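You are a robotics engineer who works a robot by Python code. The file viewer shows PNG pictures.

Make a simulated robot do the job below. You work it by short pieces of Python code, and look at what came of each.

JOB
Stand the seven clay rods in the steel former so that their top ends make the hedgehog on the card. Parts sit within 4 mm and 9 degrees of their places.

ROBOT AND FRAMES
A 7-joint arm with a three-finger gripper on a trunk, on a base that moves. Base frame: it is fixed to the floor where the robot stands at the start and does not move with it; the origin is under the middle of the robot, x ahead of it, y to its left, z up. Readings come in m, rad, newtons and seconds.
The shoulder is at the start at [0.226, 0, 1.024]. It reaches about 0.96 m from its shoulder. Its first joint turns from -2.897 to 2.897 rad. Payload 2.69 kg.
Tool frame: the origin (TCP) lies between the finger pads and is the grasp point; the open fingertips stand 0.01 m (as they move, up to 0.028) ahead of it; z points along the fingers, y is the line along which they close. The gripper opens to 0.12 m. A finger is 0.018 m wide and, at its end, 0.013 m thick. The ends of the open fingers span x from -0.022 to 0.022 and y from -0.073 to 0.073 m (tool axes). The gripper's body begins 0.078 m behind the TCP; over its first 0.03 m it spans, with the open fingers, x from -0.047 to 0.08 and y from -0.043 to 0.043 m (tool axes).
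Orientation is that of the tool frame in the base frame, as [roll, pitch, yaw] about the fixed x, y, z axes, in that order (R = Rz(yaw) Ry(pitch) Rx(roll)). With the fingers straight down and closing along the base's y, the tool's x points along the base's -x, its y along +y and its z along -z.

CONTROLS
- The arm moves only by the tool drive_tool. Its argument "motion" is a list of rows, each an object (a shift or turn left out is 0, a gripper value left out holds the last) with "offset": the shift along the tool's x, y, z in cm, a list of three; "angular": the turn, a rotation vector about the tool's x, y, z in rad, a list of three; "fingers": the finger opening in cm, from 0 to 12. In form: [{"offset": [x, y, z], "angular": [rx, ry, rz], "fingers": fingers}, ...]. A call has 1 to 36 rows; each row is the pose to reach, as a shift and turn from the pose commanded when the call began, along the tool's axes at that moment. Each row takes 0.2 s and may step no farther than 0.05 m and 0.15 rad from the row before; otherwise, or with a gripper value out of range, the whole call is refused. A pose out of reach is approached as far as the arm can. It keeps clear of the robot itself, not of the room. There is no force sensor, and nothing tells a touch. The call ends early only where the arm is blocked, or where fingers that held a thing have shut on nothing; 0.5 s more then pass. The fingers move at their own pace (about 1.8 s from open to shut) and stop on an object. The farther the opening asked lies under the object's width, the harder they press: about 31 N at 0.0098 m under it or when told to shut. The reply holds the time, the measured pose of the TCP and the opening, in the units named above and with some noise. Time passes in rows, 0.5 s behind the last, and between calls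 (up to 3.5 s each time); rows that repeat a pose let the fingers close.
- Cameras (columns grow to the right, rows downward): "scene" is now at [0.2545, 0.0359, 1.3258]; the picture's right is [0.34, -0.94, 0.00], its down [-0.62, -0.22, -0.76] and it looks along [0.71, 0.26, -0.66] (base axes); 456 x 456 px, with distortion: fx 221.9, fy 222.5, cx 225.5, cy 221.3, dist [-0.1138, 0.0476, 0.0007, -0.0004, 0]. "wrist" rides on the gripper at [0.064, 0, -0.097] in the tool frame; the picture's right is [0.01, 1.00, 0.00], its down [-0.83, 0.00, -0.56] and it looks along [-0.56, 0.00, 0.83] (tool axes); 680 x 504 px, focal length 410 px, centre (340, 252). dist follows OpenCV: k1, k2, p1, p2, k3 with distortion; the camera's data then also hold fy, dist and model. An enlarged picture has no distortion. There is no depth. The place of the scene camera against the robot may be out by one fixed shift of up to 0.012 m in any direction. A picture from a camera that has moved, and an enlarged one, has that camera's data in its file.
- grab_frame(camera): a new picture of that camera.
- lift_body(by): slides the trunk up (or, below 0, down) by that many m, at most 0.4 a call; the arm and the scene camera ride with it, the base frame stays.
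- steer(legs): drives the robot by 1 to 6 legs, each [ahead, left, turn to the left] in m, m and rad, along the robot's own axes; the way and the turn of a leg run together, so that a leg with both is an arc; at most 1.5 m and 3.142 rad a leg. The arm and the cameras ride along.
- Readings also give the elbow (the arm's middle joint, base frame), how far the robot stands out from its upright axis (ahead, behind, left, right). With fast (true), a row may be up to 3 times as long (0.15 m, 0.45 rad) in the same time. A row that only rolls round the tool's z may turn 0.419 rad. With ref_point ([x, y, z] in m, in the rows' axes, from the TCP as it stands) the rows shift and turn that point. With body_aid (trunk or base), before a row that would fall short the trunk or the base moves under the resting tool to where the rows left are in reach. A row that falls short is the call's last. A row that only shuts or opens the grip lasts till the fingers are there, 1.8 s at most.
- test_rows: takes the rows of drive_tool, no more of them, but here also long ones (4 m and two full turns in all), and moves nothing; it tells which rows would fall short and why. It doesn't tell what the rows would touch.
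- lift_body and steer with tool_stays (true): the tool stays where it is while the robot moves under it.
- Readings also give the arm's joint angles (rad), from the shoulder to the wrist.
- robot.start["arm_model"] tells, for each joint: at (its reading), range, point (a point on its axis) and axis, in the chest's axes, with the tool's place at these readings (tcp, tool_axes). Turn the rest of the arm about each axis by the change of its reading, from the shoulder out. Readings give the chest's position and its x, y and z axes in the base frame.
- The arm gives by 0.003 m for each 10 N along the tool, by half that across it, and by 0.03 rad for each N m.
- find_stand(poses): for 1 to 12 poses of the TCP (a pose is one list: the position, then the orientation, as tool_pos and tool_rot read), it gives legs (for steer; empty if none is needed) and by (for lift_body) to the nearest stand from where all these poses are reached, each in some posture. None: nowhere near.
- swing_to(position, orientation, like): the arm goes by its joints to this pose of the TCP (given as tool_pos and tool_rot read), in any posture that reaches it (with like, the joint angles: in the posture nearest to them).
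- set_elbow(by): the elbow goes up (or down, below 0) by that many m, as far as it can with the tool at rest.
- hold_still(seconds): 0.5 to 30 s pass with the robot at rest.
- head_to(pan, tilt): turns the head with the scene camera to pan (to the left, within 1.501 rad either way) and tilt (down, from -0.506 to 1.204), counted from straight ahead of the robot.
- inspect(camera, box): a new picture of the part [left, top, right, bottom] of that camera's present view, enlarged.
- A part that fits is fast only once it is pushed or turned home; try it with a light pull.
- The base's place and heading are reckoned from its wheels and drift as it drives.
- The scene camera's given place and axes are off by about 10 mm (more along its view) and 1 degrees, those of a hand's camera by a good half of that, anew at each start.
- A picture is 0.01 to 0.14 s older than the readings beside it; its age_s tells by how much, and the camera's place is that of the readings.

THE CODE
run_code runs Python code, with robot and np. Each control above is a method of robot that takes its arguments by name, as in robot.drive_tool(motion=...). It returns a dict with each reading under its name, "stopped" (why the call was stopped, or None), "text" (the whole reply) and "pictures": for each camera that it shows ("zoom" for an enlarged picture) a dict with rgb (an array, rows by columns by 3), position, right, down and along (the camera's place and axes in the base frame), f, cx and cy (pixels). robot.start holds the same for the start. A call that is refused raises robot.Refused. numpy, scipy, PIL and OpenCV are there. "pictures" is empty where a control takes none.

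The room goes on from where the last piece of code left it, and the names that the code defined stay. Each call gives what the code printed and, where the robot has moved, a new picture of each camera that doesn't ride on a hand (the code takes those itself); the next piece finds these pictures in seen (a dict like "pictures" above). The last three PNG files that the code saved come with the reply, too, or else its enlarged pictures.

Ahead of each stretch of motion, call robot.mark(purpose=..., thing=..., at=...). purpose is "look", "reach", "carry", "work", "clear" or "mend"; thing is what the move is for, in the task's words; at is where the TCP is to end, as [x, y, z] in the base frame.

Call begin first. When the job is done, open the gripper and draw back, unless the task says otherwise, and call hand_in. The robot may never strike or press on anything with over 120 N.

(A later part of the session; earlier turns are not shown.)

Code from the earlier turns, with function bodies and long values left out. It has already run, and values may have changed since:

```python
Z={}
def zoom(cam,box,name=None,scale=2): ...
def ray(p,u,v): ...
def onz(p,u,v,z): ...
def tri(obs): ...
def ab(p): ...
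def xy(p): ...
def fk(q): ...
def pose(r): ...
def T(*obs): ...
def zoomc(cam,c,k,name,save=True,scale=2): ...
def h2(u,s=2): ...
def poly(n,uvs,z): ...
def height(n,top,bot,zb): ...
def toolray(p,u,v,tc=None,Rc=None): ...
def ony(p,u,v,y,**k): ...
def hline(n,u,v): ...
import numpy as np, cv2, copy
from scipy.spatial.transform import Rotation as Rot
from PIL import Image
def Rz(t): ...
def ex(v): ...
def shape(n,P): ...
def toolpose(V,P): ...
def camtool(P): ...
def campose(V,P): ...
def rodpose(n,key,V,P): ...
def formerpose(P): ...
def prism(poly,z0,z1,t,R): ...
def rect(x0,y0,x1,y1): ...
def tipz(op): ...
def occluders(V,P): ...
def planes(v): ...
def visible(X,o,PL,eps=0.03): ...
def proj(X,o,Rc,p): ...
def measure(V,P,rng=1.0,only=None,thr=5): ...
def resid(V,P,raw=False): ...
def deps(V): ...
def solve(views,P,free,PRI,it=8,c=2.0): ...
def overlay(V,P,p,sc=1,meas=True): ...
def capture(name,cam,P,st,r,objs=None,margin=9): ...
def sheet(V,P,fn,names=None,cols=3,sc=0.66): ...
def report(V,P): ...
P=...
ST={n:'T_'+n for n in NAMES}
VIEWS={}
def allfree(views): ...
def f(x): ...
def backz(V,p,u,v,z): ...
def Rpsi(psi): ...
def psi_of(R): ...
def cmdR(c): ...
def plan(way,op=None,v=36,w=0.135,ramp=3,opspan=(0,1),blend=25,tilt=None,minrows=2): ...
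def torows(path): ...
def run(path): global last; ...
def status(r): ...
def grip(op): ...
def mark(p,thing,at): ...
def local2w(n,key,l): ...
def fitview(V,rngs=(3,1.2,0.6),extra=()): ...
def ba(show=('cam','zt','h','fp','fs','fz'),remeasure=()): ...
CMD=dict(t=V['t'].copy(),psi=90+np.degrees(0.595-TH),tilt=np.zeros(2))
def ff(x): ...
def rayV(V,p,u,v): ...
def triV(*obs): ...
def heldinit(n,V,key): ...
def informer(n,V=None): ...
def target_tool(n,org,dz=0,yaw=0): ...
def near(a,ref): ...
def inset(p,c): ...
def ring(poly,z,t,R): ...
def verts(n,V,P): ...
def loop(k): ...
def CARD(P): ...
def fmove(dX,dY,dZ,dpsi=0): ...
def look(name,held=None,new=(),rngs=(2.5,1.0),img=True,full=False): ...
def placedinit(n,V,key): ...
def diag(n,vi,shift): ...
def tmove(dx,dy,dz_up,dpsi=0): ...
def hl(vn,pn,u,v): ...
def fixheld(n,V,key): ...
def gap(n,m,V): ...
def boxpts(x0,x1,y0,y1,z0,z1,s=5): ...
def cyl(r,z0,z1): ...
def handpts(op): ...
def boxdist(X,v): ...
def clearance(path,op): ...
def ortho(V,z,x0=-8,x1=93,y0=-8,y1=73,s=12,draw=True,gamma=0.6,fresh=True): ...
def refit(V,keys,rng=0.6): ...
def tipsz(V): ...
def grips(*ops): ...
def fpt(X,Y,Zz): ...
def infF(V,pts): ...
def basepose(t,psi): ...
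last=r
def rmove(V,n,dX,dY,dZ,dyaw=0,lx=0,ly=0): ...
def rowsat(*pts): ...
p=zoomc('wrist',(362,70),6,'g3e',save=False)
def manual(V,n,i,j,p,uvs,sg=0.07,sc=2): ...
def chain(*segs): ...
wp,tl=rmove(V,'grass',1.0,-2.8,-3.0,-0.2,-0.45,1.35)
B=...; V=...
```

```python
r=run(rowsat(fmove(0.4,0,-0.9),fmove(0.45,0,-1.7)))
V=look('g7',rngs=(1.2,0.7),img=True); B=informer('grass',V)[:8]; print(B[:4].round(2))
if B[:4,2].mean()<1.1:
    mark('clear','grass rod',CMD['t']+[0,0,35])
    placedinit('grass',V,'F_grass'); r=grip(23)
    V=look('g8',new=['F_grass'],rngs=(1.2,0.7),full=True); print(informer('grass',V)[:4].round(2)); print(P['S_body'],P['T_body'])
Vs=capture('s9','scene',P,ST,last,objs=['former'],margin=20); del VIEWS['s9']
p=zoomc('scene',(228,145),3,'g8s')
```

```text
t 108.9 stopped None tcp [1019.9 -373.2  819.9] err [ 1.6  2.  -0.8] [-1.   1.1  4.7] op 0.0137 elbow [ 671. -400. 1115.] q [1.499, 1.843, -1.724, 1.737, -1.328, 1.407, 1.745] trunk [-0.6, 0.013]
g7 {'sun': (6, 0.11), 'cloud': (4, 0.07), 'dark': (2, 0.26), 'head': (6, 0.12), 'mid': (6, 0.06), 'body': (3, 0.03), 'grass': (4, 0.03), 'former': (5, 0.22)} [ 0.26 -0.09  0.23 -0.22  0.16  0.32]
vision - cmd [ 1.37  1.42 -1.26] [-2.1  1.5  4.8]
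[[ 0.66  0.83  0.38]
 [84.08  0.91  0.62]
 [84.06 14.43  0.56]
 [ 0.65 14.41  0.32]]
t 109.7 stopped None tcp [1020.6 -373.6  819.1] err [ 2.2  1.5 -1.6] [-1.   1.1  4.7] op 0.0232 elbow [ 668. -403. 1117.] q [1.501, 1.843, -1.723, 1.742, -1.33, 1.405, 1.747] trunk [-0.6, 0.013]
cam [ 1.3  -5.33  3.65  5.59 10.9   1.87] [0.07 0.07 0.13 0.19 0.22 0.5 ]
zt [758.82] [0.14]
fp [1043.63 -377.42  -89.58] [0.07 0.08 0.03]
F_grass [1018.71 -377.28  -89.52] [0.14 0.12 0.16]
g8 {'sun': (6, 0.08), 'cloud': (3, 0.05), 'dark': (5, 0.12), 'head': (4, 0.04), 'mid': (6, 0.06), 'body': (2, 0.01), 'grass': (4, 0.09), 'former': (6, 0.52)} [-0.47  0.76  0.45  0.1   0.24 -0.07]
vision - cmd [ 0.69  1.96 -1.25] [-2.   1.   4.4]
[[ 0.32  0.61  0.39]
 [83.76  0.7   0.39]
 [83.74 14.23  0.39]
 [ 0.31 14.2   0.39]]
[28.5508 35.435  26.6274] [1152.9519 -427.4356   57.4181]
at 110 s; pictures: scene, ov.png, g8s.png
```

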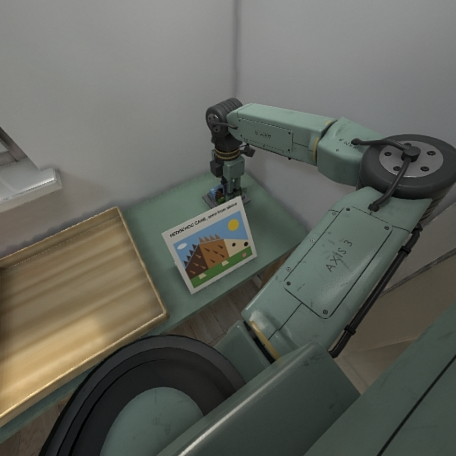

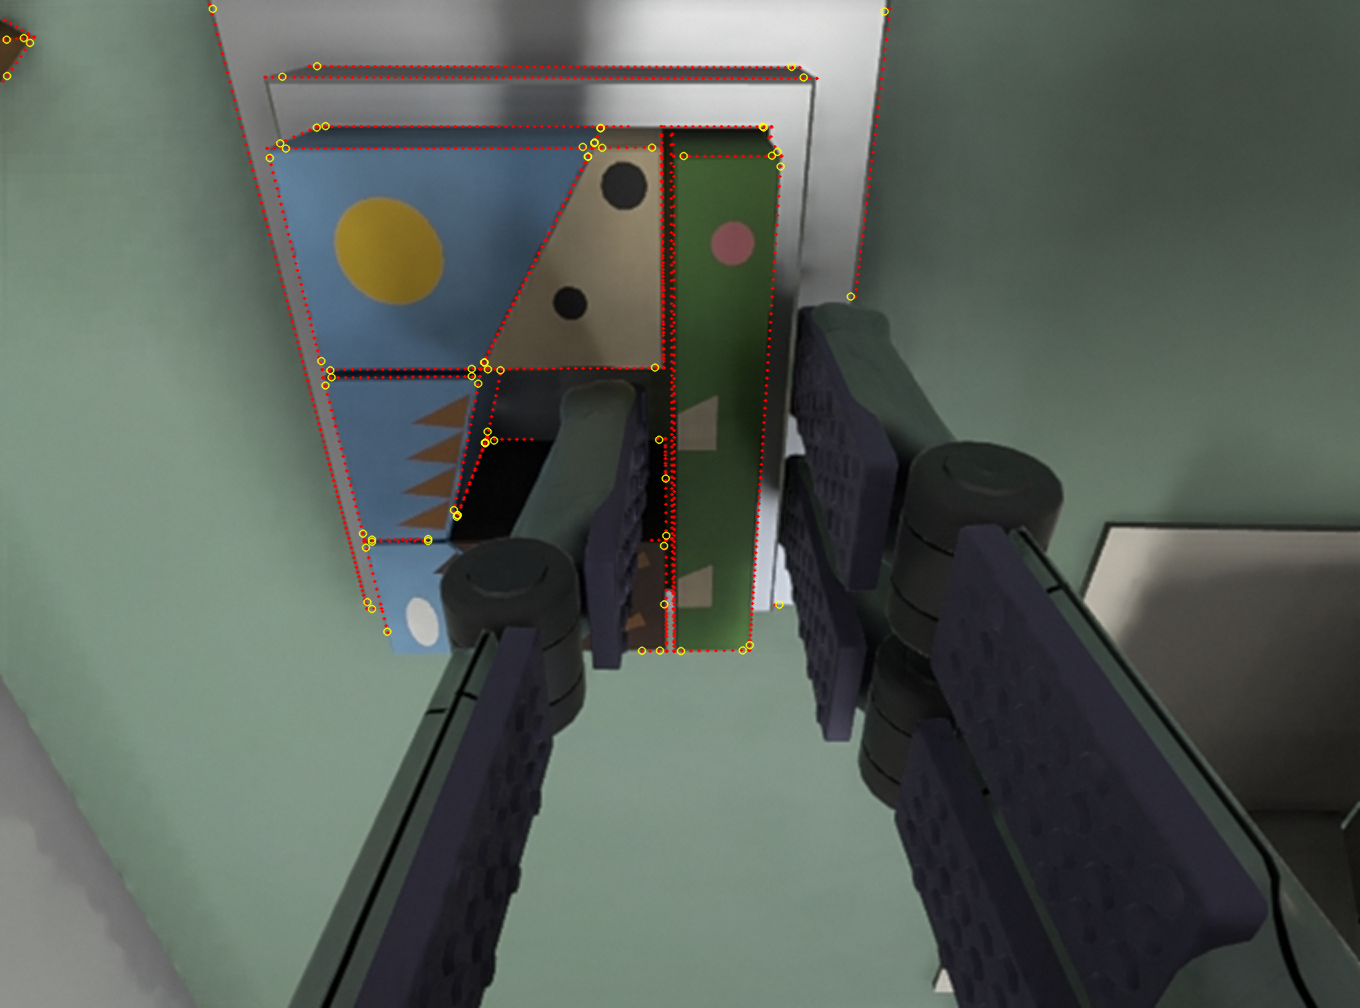

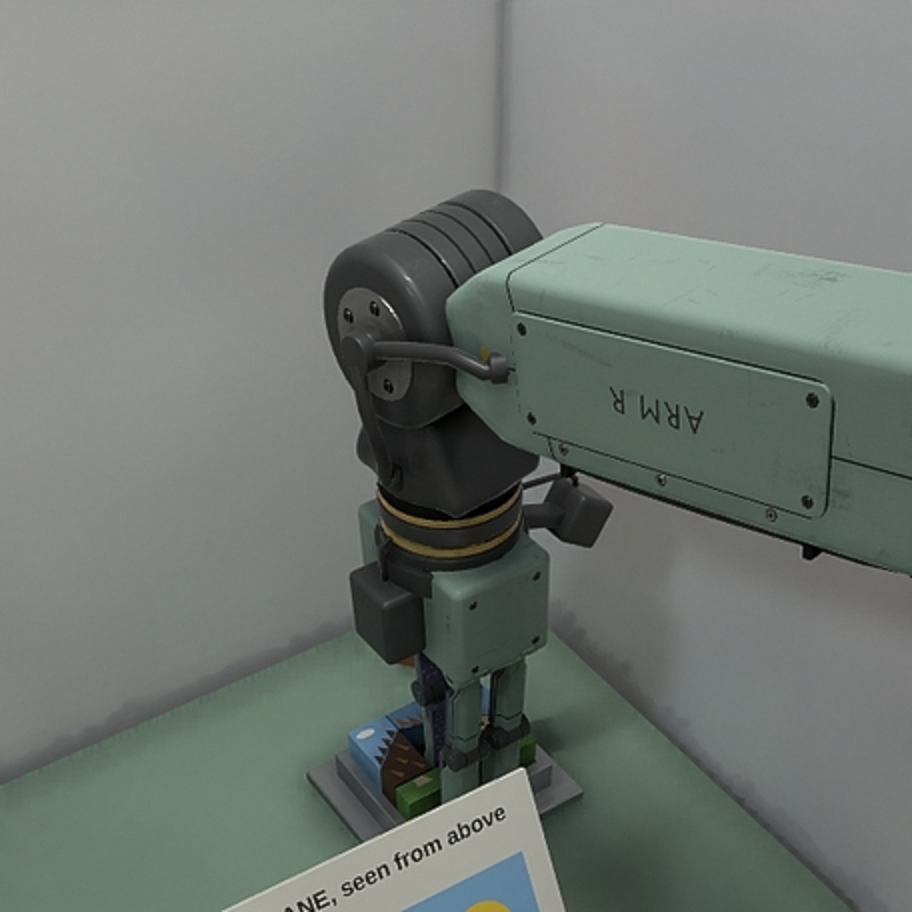

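```python
t,R=toolpose(V,P)
def ontool(u,v,ax,val):
    o,d=rayV(Vs,Z['g8s'],u/2,v/2); o=R.T@(o-t); d=R.T@d; return (o+d*(val-o[ax])/d[ax]).round(1)
print('box',[ontool(*uv,0,-47) for uv in [(349,570),(386,612),(388,664),(355,622)]])
print('body',[ontool(*uv,1,43) for uv in [(460,600),(548,560),(546,650),(466,688)]])
# wrist housing extent seen across the view
wc=t+R@np.array([0,0,-235.4])
for uv in [(324,295),(480,189),(400,225),(545,235),(356,465),(540,465)]:
    o,d=rayV(Vs,Z['g8s'],uv[0]/2,uv[1]/2); x=o+d*((wc-o)@d); print(uv,(x-wc).round(),np.linalg.norm((x-wc)).round())
def handpts(op):
    o=op/2;z=tipz(op)
    return dict(fing=np.r_[boxpts(-9,9,-o-13,-o,z-47,z,3),boxpts(-22,22,o,o+13,z-47,z,3)],knuck=np.r_[boxpts(-12,12,-o-20,-o,z-66,z-45),boxpts(-25,25,o,o+20,z-66,z-45)],
      body=boxpts(-30,30,-43,43,-140,-74),box=boxpts(-47,-30,-22,22,-140,-74),cam=boxpts(30,86,-18,18,-135,-85),wrist=cyl(45,-170,-135),wrist2=cyl(62,-280,-170))
G=local2w('body','T_body',[P['S_body'][0]/2,14.5]); ps=P['T_body'][2]; print(G)
for al in (0,4,6,8):
    y=Rpsi(ps)[:,1]; tl=-al*y[:2]; c_=dict(psi=ps,tilt=tl); c_['t']=G-cmdR(c_)[:,2]*20
    print(al,cmdR(c_)[:,2].round(2),{k:round(float((X@cmdR(c_).T+c_['t'])[:,0].max()),1) for k,X in handpts(40).items()},clearance([c_],40)['right'])
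```

```text
box [array([ -47. ,  -12.2, -127. ]), array([ -47. ,   18.8, -123.6]), array([-47. ,  15.7, -91.8]), array([-47. , -12.6, -97.3])]
body [array([ -23.9,   43. , -134.6]), array([  22.4,   43. , -134.3]), array([ 22.7,  43. , -83.4]), array([-22.6,  43. , -84.1])]
(324, 295) [23. 38.  7.] 45.0
(480, 189) [  5. -21.  36.] 42.0
(400, 225) [18.  6. 26.] 32.0
(545, 235) [-15. -37.  23.] 46.0
(356, 465) [ -9.  47. -45.] 66.0
(540, 465) [-50. -14. -47.] 69.0
[1153.8077 -427.9825  794.5462]
0 [ 0.  0. -1.] {'fing': 1190.1, 'knuck': 1196.4, 'body': 1202.2, 'box': 1205.3, 'cam': 1138.2, 'wrist': 1198.7, 'wrist2': 1215.7} (35.0, 'wrist2', 0)
4 [ 0.06 -0.04 -1.  ] {'fing': 1190.5, 'knuck': 1194.2, 'body': 1196.7, 'box': 1199.6, 'cam': 1132.1, 'wrist': 1189.5, 'wrist2': 1204.4} (42.2, 'wrist2', 0)
6 [ 0.09 -0.06 -0.99] {'fing': 1190.7, 'knuck': 1193.0, 'body': 1193.8, 'box': 1196.8, 'cam': 1129.1, 'wrist': 1184.9, 'wrist2': 1198.7} (45.8, 'wrist2', 0)
8 [ 0.12 -0.07 -0.99] {'fing': 1190.9, 'knuck': 1191.9, 'body': 1191.0, 'box': 1193.8, 'cam': 1126.2, 'wrist': 1180.3, 'wrist2': 1193.0} (49.4, 'wrist2', 0)
at 110 s; pictures: none, as the robot has not moved
```

```python
lib2=open('lib2.py').read()
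lib2=lib2.replace("@Rpsi(c['psi'])\n","@Rpsi(c['psi'])@ex([0,-np.radians(c.get('pitch',CMD['pitch'])),0])\n",1)
lib2=lib2.replace("CMD.update(t=path[-1]['t'].copy(),","CMD.update(pitch=path[-1].get('pitch',CMD['pitch']),t=path[-1]['t'].copy(),")
open('lib2.py','w').write(lib2); exec(lib2); CMD['pitch']=0.0
c_=dict(psi=ps,tilt=np.zeros(2),pitch=6.0); print(cmdR(c_)[:,2]); Gt=G-cmdR(c_)[:,2]*21; print(Gt)
c=CMD['t']
path=plan([(c[0],c[1],c[2]+36,CMD['psi']),(1090,-405,c[2]+42,-35),(Gt[0]-2,Gt[1],Gt[2]+38,ps),(Gt[0]-1,Gt[1],Gt[2]+17,ps)],v=24,w=0.146,ramp=2.2,blend=14,op=40,opspan=(0.3,1),tilt=[0,0])
n=len(path)
for i,x in enumerate(path):
    s_=np.clip((i/(n-1)-0.35)/0.5,0,1); x['pitch']=6*s_*s_*(3-2*s_)
cl=clearance(path,40); print(n,cl)
tx=robot.test_rows(motion=torows(path))['text']; print(tx)
if tx.startswith('every') and cl['back'][0]>9.5 and n<=36:
    mark('reach','orange brown rod',Gt)
    r=run(path); print([l for l in r['text'].split('\n') if 'reach' in l])
    V=look('h0',full=True); t,R=toolpose(V,P); print(((verts('body',V,P)[4:8]+[0,0,17]-t)@R).round(2)); print(P['S_body'],P['T_body'])
```

```text
[ 0.0881 -0.0563 -0.9945]
[1151.958  -426.8004  815.4312]
32 {'card': (59.5, 'body', 1), 'back': (9.4, 'wrist2', 31), 'right': (45.9, 'wrist2', 31)}
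every row is in reach
at 110 s; pictures: scene
```

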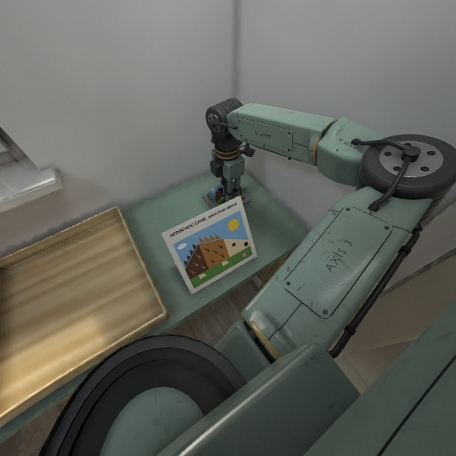

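```python
mark('reach','orange brown rod',Gt)
r=run(path); print([l for l in r['text'].split('\n') if 'reach' in l or 'stands' in l])
V=look('h0',full=True); t,R=toolpose(V,P); print(((verts('body',V,P)[4:8]+[0,0,17]-t)@R).round(2)); print(P['S_body'],P['T_body'])
```

```text
t 116.5 stopped None tcp [1153.3 -423.1  831.9] err [ 2.3  3.7 -0.5] [0.1 3.1 0.2] op 0.0401 elbow [ 770. -379. 1055.] q [1.201, 1.665, -1.587, 1.227, -1.534, 1.503, -2.56] trunk [-0.6, 0.013]
['stands out: [0.81, 0.306, 0.306, 0.405]']
cam [ 1.29 -5.33  3.66  5.59 10.92  1.88] [0.07 0.07 0.13 0.19 0.22 0.49]
zt [758.82] [0.14]
fp [1043.62 -377.42  -89.58] [0.07 0.07 0.03]
h0 {'body': (7, 0.08), 'former': (2, 0.31)} [ 0.19 -0.08  0.24  0.09  0.09  0.04]
vision - cmd [ 2.42  3.5  -0.85] [1.2 3.1 1.2]
[[-15.21 -17.97  21.7 ]
 [-15.22  10.58  21.68]
 [ 11.22  10.58  18.99]
 [ 20.02 -17.96  18.12]]
[28.5462 35.4126 26.5763] [1152.9347 -427.4129   57.4741]
at 117 s; pictures: scene, ov.png
```

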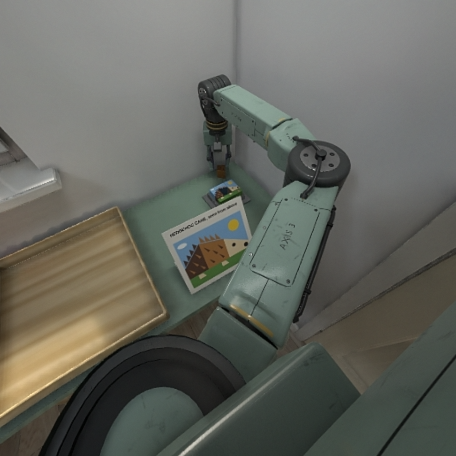

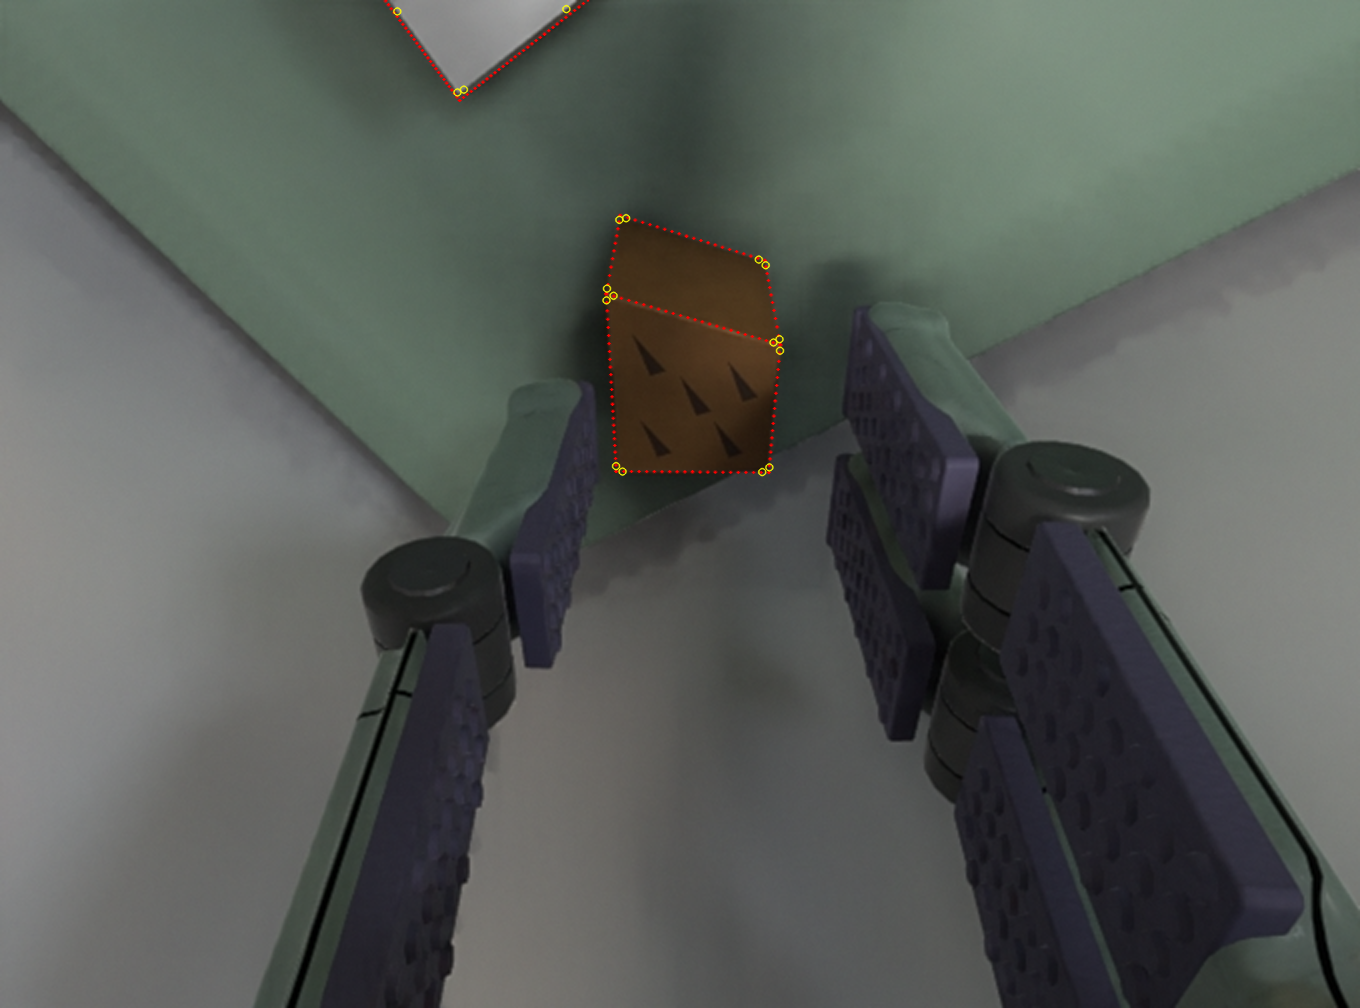

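```python
r=run(plan([tmove(-0.7,-3.8,-6),tmove(-0.7,-3.8,-16.2)],v=7,ramp=1.8,blend=3))
V=look('h1',img=True); t,R=toolpose(V,P); B=(verts('body',V,P)[4:8]-t)@R; print(B.round(2))
if abs(B[:,1].mean())<1.5 and 19<B[1:3,2].mean()<22.2 and -16<B[0,0]<-12:
    heldinit('body',V,'H_body0'); print(P['H_body0'].round(2))
    r=grip(24.5)
    V=look('h2',held='body'); fixheld('body',V,'H_body0')
```

```text
t 117.9 stopped None tcp [1151.7 -429.6  816.3] err [2.2 0.8 0.1] [ 2.8  1.4 -0.4] op 0.0401 elbow [ 776. -381. 1048.] q [1.208, 1.644, -1.6, 1.223, -1.546, 1.484, -2.571] trunk [-0.6, 0.013]
h1 {'body': (7, 0.08), 'former': (2, 0.34)} [-0.46 -0.31 -0.02  0.01  0.24  0.02]
vision - cmd [ 1.58  0.91 -0.31] [ 2.9  2.9 -0.1]
[[-13.74 -11.54  22.87]
 [-13.71  17.    22.89]
 [ 12.74  16.98  20.22]
 [ 21.49 -11.58  19.31]]
at 118 s; pictures: scene, ov.png
```

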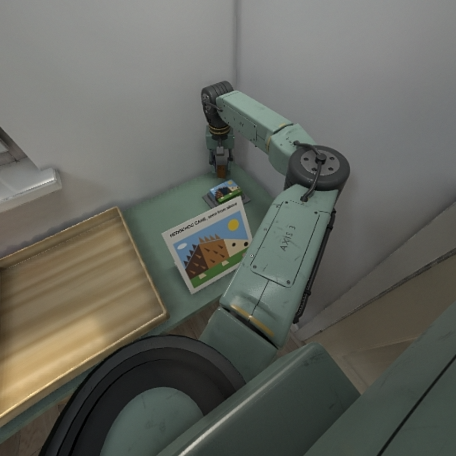

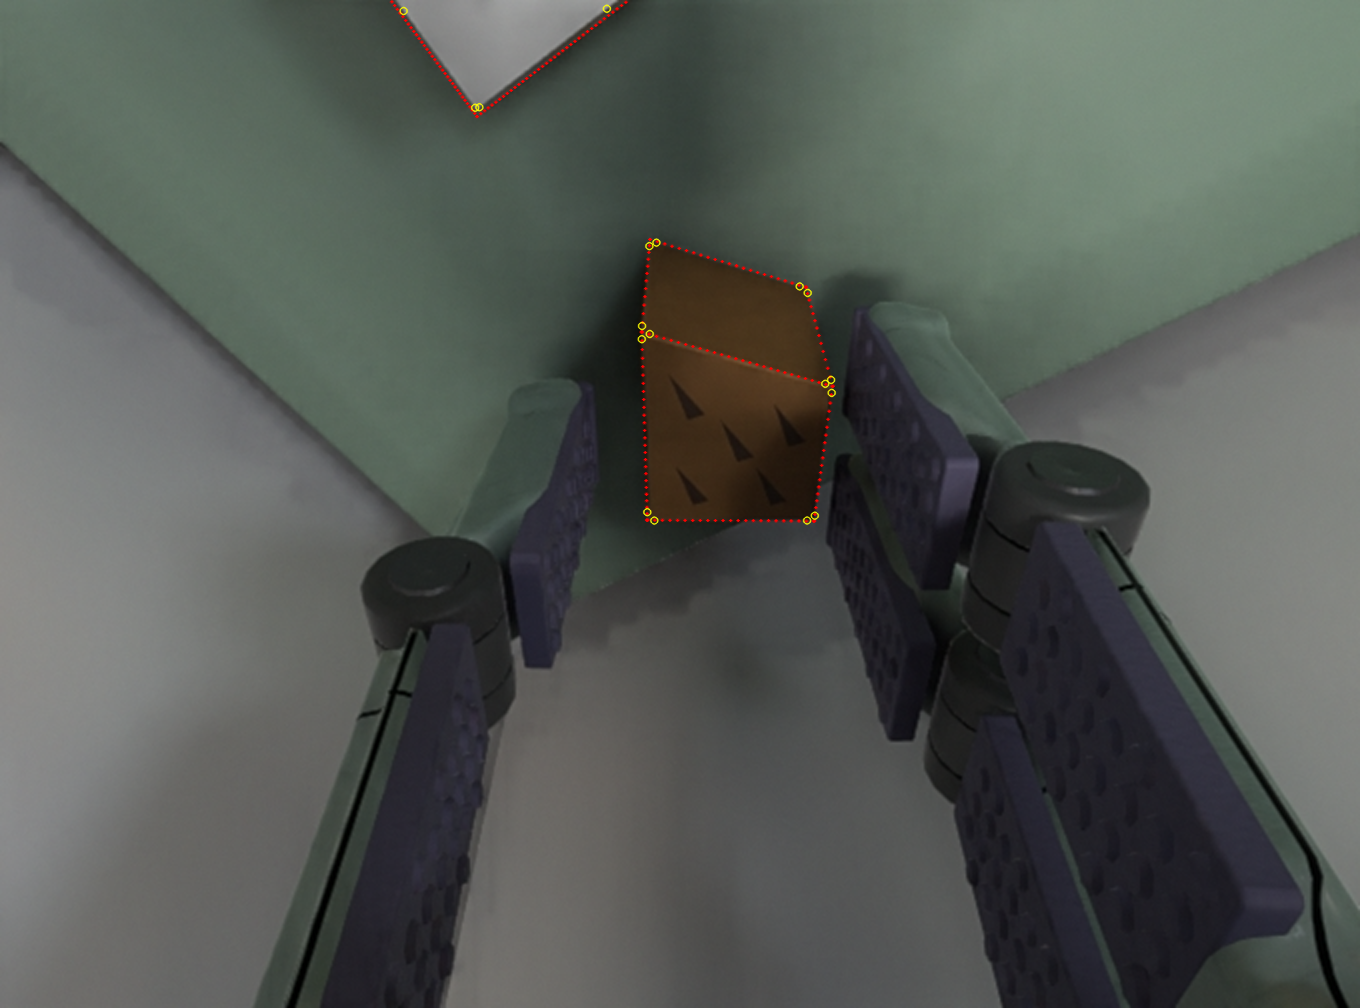

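```python
r=run(rowsat(tmove(0.1,1.2,-0.3),tmove(0.2,2.2,-0.6)))
V=look('h1b',img=True); t,R=toolpose(V,P); B=(verts('body',V,P)[4:8]-t)@R; print(B.round(2))
if abs(B[:,1].mean())<1.6 and 19<B[1:3,2].mean()<22.2 and -16.5<B[0,0]<-12:
    heldinit('body',V,'H_body0'); print(P['H_body0'].round(2))
    r=grip(24.5)
    V=look('h2',held='body'); fixheld('body',V,'H_body0')
```

```text
t 118.5 stopped None tcp [1153.5 -428.5  815.1] err [ 3.  -0.1 -0.5] [ 2.8  1.4 -0.4] op 0.0401 elbow [ 775. -380. 1050.] q [1.204, 1.644, -1.6, 1.223, -1.546, 1.484, -2.567] trunk [-0.6, 0.013]
h1b {'body': (7, 0.09), 'former': (2, 0.33)} [0.01 0.56 0.3  0.24 0.16 0.01]
vision - cmd [1.86 0.8  0.06] [ 2.1  2.6 -0.2]
[[-13.65 -13.79  22.64]
 [-13.61  14.76  22.65]
 [ 12.83  14.73  19.96]
 [ 21.58 -13.83  19.06]]
[ -1.79   0.47 -21.08  90.07  -0.02   5.81]
t 119.3 stopped None tcp [1153.6 -428.4  815.1] err [ 3.1 -0.  -0.5] [ 2.8  1.4 -0.4] op 0.0283 elbow [ 775. -380. 1050.] q [1.204, 1.644, -1.6, 1.223, -1.548, 1.484, -2.567] trunk [-0.6, 0.013]
H_body11 [ -1.74   0.17 -21.31  90.42   0.13   5.5 ] [0.15 0.07 0.25 0.24 0.16 0.27]
h2 {'body': (6, 0.06), 'former': (2, 0.03)} [-0.11 -0.05  0.01 -0.01  0.03  0.02]
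vision - cmd [ 1.79  0.27 -0.22] [ 1.8  2.5 -0.2]
H_body0 [ -1.79   0.16 -21.17  90.35   0.09   5.59] [0.1  0.07 0.15 0.23 0.15 0.22]
h2 {'body': (6, 0.07), 'former': (2, 0.03)} [-0.11 -0.05  0.01 -0.01  0.03  0.02]
at 119 s; pictures: scene, ov.png
```

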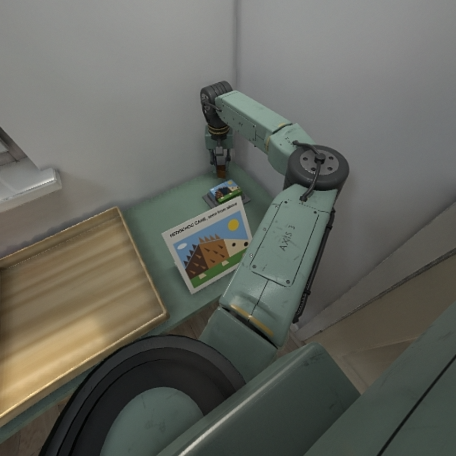

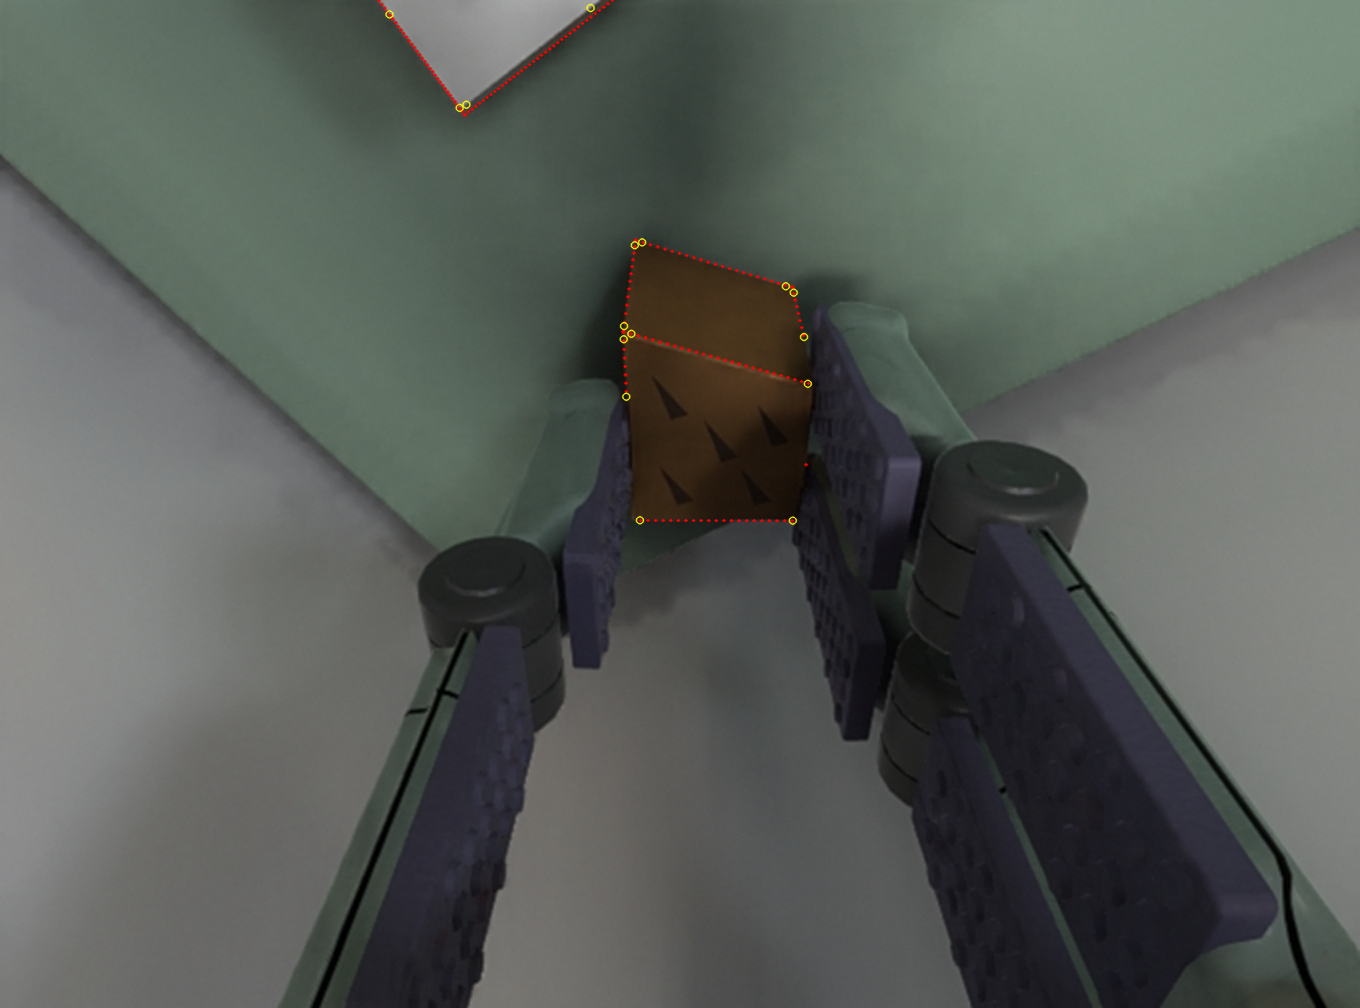

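```python
def holegaps(V):
    B=informer('body',V); D=informer('dark',V);H_=informer('head',V);M=informer('mid',V);Gr=informer('grass',V)
    ly=lambda A,i,j,x:A[i,1]+(A[j,1]-A[i,1])*(x-A[i,0])/(A[j,0]-A[i,0]); lx=lambda A,i,j,y:A[i,0]+(A[j,0]-A[i,0])*(y-A[i,1])/(A[j,1]-A[i,1])
    g=dict(left=[B[i,0]-lx(D,1,2,B[i,1]) for i in(0,3)],right=[lx(H_,0,3,B[i,1])-B[i,0] for i in(1,2)],front=[B[i,1]-ly(Gr,3,2,B[i,0]) for i in(0,1)],back=[ly(M,0,1,B[i,0])-B[i,1] for i in(3,2)])
    print({k:np.round(v,2).tolist() for k,v in g.items()},'z',B[:4,2].round(2),'lean',np.degrees((B[4:8]-B[:4]).mean(0)[:2]/35.3).round(2),'yaw',round(float(np.degrees((B[1,1]-B[0,1])/28.5)),2),'tips',tipsz(V))
    return g,B
t,R=target_tool('body',[25.7,14.85],dz=44); ps=near(psi_of(R),-90); t=t-[1.0,1.2,0]; print(t,ps,Rot.from_matrix(R@cmdR(dict(psi=ps,tilt=np.zeros(2))).T).as_rotvec()*1e3)
c=CMD['t']; p0=CMD['psi']
path=plan([(c[0]-4,c[1]+2,c[2]+30,p0),(1112,-412,t[2]+16,p0-25),(t[0],t[1],t[2]+20,ps),(*t,ps)],v=22,w=0.14,blend=12,ramp=2.5); cl=clearance(path,29); print(len(path),cl)
tx=robot.test_rows(motion=torows(path))['text']; print(tx)
if tx.startswith('every') and cl['back'][0]>9:
    mark('carry','orange brown rod',t-[0,0,33])
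    r=run(path); print([l for l in r['text'].split('\n') if 'reach' in l])
    V=look('h3',held='body',rngs=(2.5,1.0,0.6),full=True); holegaps(V)
```

```text
[1040.8821 -376.134   867.4407] -89.93457992818587 [ 1.585  -7.1518 -0.0056]
23 {'card': (87.4, 'box', 22), 'back': (10.6, 'wrist2', 0), 'right': (44.7, 'wrist2', 0)}
every row is in reach
t 124.3 stopped None tcp [1041.6 -374.7  866.5] err [ 0.8  1.4 -0.9] [-1.6  1.3  4.2] op 0.0283 elbow [ 705. -394. 1113.] q [1.396, 1.827, -1.63, 1.578, -1.3, 1.616, 0.145] trunk [-0.6, 0.013]
[]
cam [ 1.31 -5.33  3.6   5.6  10.94  1.8 ] [0.06 0.07 0.12 0.19 0.21 0.47]
zt [758.85] [0.14]
fp [1043.64 -377.42  -89.58] [0.07 0.07 0.03]
H_body12 [ -1.81   0.14 -21.2   90.29   0.16   5.61] [0.17 0.09 0.29 0.25 0.16 0.27]
h3 {'sun': (7, 0.15), 'cloud': (6, 0.16), 'dark': (4, 0.09), 'head': (4, 0.19), 'mid': (6, 0.04), 'body': (6, 0.05), 'former': (6, 0.3)} [ 0.23 -0.06  0.12  0.06  0.39 -0.14]
vision - cmd [ 0.5   1.61 -0.82] [-1.8  1.1  4.8]
{'left': [0.75, 0.52], 'right': [1.11, 1.12], 'front': [-0.34, -0.24], 'back': [1.8, 1.83]} z [43.19 43.32 43.11 42.91] lean [-0.26  0.45] yaw 0.22 tips [71.86 69.59 74.24]
at 124 s; pictures: scene, ov.png
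```

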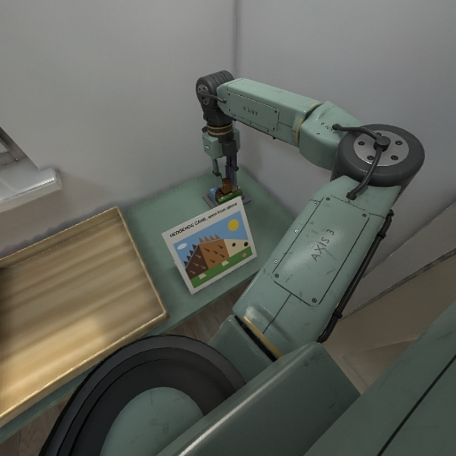

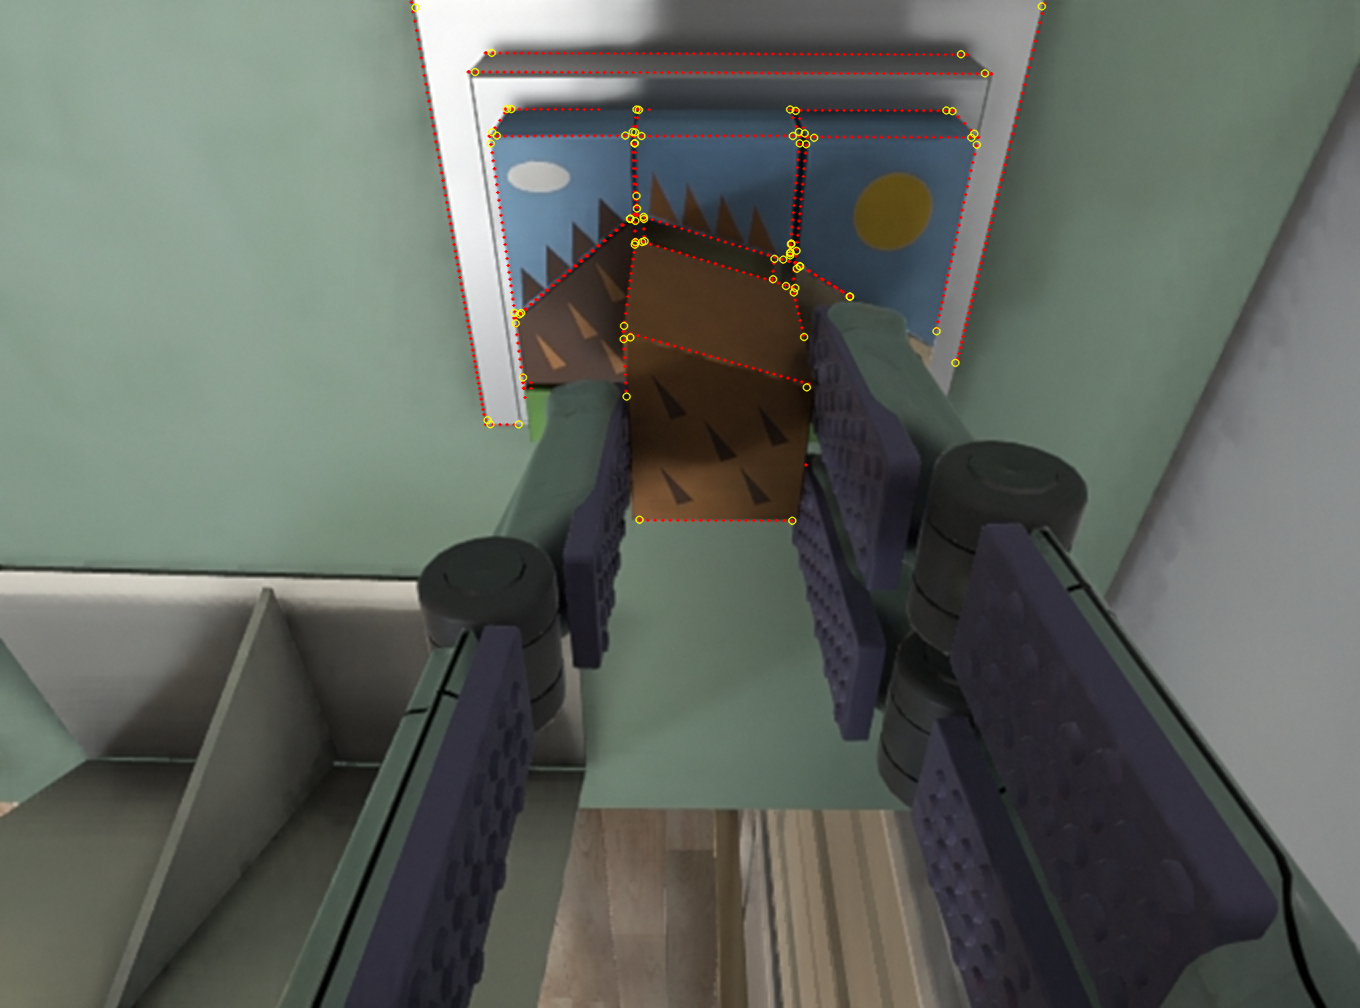

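```python
r=run(rowsat(fmove(0.15,0.7,-0.8),fmove(0.2,1.0,-2.2),fmove(0.2,1.0,-3.7),fmove(0.2,1.0,-4.7)))
V=look('h4',rngs=(1.5,0.6)); g,B=holegaps(V)
```

```text
t 125.5 stopped None tcp [1043.1 -375.8  862.2] err [ 1.2  0.5 -0.5] [-1.6  1.3  4.2] op 0.0283 elbow [ 710. -394. 1109.] q [1.395, 1.82, -1.635, 1.574, -1.307, 1.611, 0.141] trunk [-0.6, 0.013]
h4 {'sun': (7, 0.15), 'cloud': (6, 0.05), 'dark': (3, 0.11), 'head': (2, 0.1), 'mid': (6, 0.06), 'body': (6, 0.05), 'grass': (1, 0.07), 'former': (6, 0.28)} [ 0.12 -0.46 -0.08 -0.21  0.31  0.06]
vision - cmd [ 0.22  0.37 -0.29] [-1.1  1.6  5.1]
{'left': [2.15, 1.91], 'right': [-0.3, -0.27], 'front': [0.34, 0.45], 'back': [0.7, 0.72]} z [39.04 39.15 38.93 38.74] lean [-0.22  0.48] yaw 0.23 tips [67.7  65.41 70.08]
at 126 s; pictures: scene, ov.png
```

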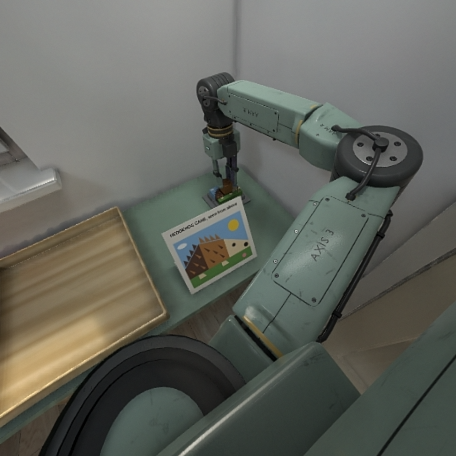

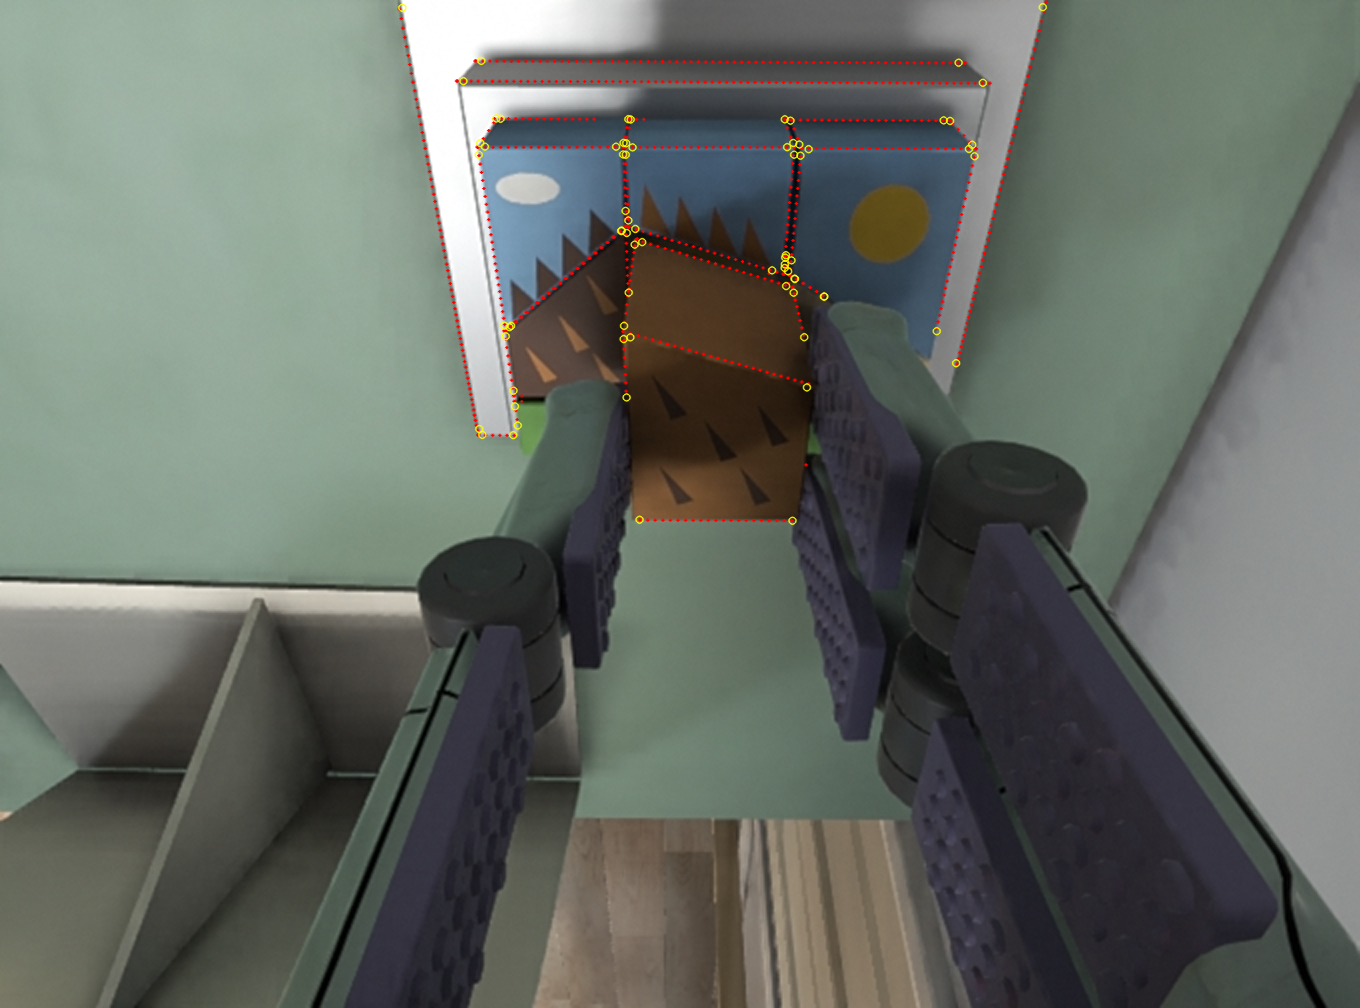

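```python
r=run(rowsat(fmove(-0.3,0.1,-0.4),fmove(-0.6,0.2,-0.8),fmove(-0.75,0.25,-1.1)))
V=look('h5',rngs=(1.5,0.6),img=False); g,B=holegaps(V)
p=zoomc('wrist',(357,135),5,'z',save=False); Image.fromarray(overlay(V,P,p,1,meas=False)).save('ov.png')
```

```text
t 126.3 stopped None tcp [1043.9 -375.6  860.9] err [ 1.7  0.  -0.7] [-1.6  1.3  6.2] op 0.0283 elbow [ 706. -394. 1112.] q [1.391, 1.82, -1.637, 1.576, -1.309, 1.609, 0.145] trunk [-0.6, 0.013]
h5 {'sun': (7, 0.14), 'cloud': (6, 0.16), 'dark': (2, 0.09), 'head': (2, 0.38), 'mid': (6, 0.05), 'body': (6, 0.05), 'former': (6, 0.29)} [-0.51  0.2  -0.17 -0.09  0.51 -0.47]
vision - cmd [ 1.    1.22 -0.61] [-1.5  0.6  5.8]
{'left': [0.58, 0.32], 'right': [1.26, 1.3], 'front': [1.42, 1.55], 'back': [0.1, 0.1]} z [37.6  37.71 37.52 37.33] lean [-0.24  0.42] yaw 0.28 tips [66.27 64.01 68.63]
at 126 s; pictures: scene, ov.png
```

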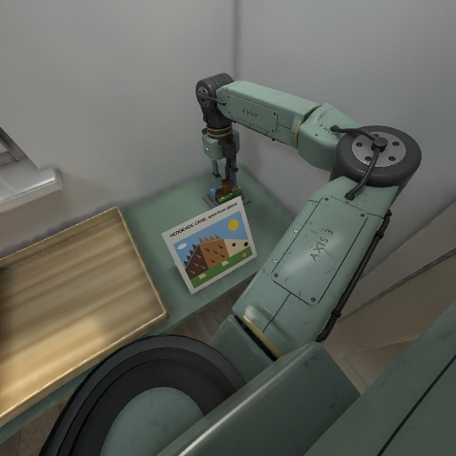

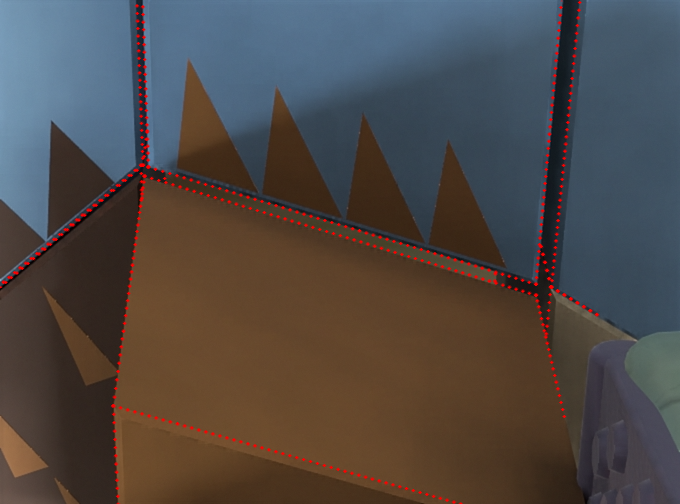

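```python
r=run(rowsat(fmove(0.05,-0.25,-0.4),fmove(0.05,-0.3,-1.3),fmove(0.05,-0.3,-2.4),fmove(0.05,-0.3,-3.4)))
V=look('h6',rngs=(1.5,0.6),img=True); g,B=holegaps(V)
```

```text
t 127.4 stopped None tcp [1043.4 -374.8  857.1] err [ 1.6  0.9 -1.1] [-1.6  1.3  6.2] op 0.0283 elbow [ 708. -393. 1108.] q [1.395, 1.815, -1.642, 1.58, -1.314, 1.604, 0.145] trunk [-0.6, 0.013]
h6 {'sun': (6, 0.17), 'cloud': (6, 0.15), 'dark': (3, 0.09), 'head': (1, 0.48), 'mid': (6, 0.1), 'body': (6, 0.09), 'former': (6, 0.26)} [ 0.35 -0.26 -0.16 -0.29  0.19 -0.23]
vision - cmd [ 0.26  0.6  -1.21] [-1.9  0.7  5.6]
{'left': [1.28, 1.02], 'right': [0.58, 0.61], 'front': [0.37, 0.5], 'back': [0.94, 0.94]} z [33.59 33.72 33.52 33.32] lean [-0.26  0.43] yaw 0.27 tips [62.26 60.01 64.64]
at 127 s; pictures: scene, ov.png
```

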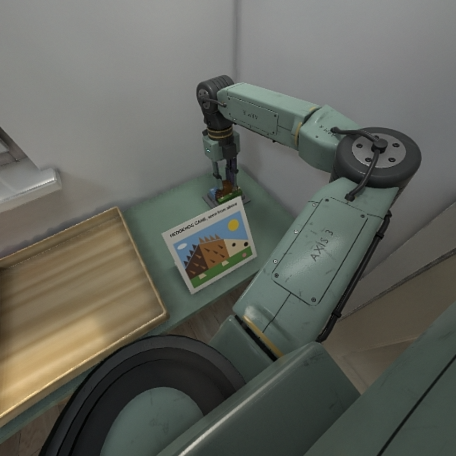

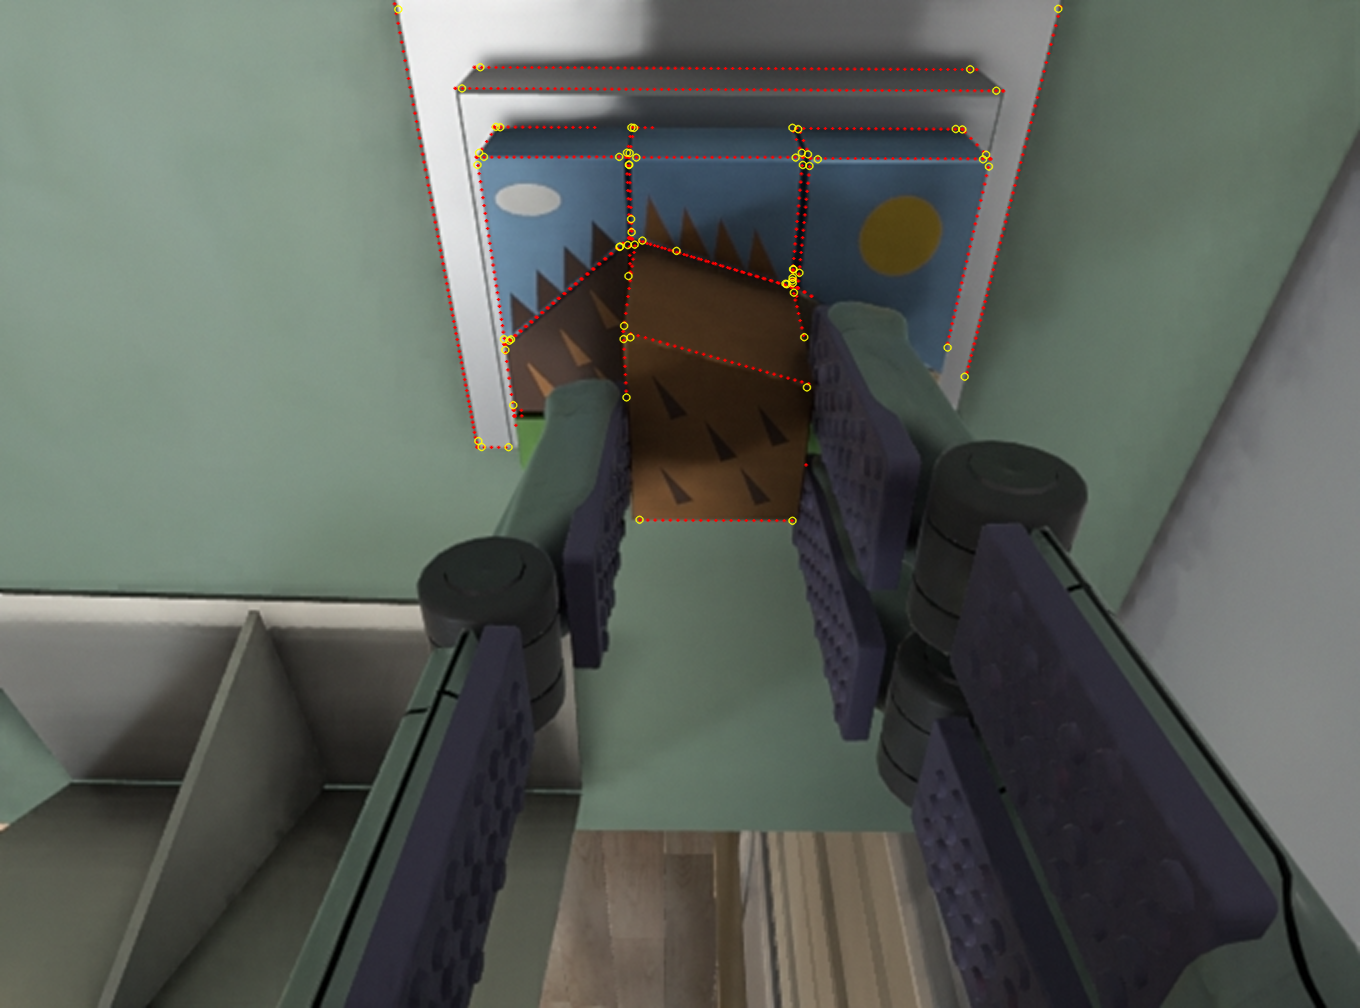

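```python
r=run(plan([fmove(0,0,-22.0)],v=4.5,ramp=2))
V=look('h7',rngs=(1.5,0.6),img=True); g,B=holegaps(V)
```

```text
t 129.1 stopped None tcp [1044.3 -374.   834.5] err [ 2.5  1.6 -1.7] [-1.6  1.3  4.2] op 0.0283 elbow [ 710. -400. 1098.] q [1.389, 1.787, -1.67, 1.587, -1.34, 1.574, 0.154] trunk [-0.6, 0.013]
h7 {'sun': (5, 0.12), 'cloud': (6, 0.16), 'dark': (2, 0.09), 'mid': (5, 0.06), 'body': (4, 0.03), 'grass': (1, 0.03), 'former': (7, 0.26)} [-0.04 -0.51  0.58 -0.22  0.23  0.09]
vision - cmd [ 1.2   1.07 -1.56] [-2.4  0.3  5.3]
{'left': [0.83, 0.59], 'right': [1.01, 1.04], 'front': [1.35, 1.46], 'back': [0.09, 0.1]} z [11.23 11.37 11.19 10.98] lean [-0.29  0.4 ] yaw 0.25 tips [39.9  37.68 42.29]
at 129 s; pictures: scene, ov.png
```

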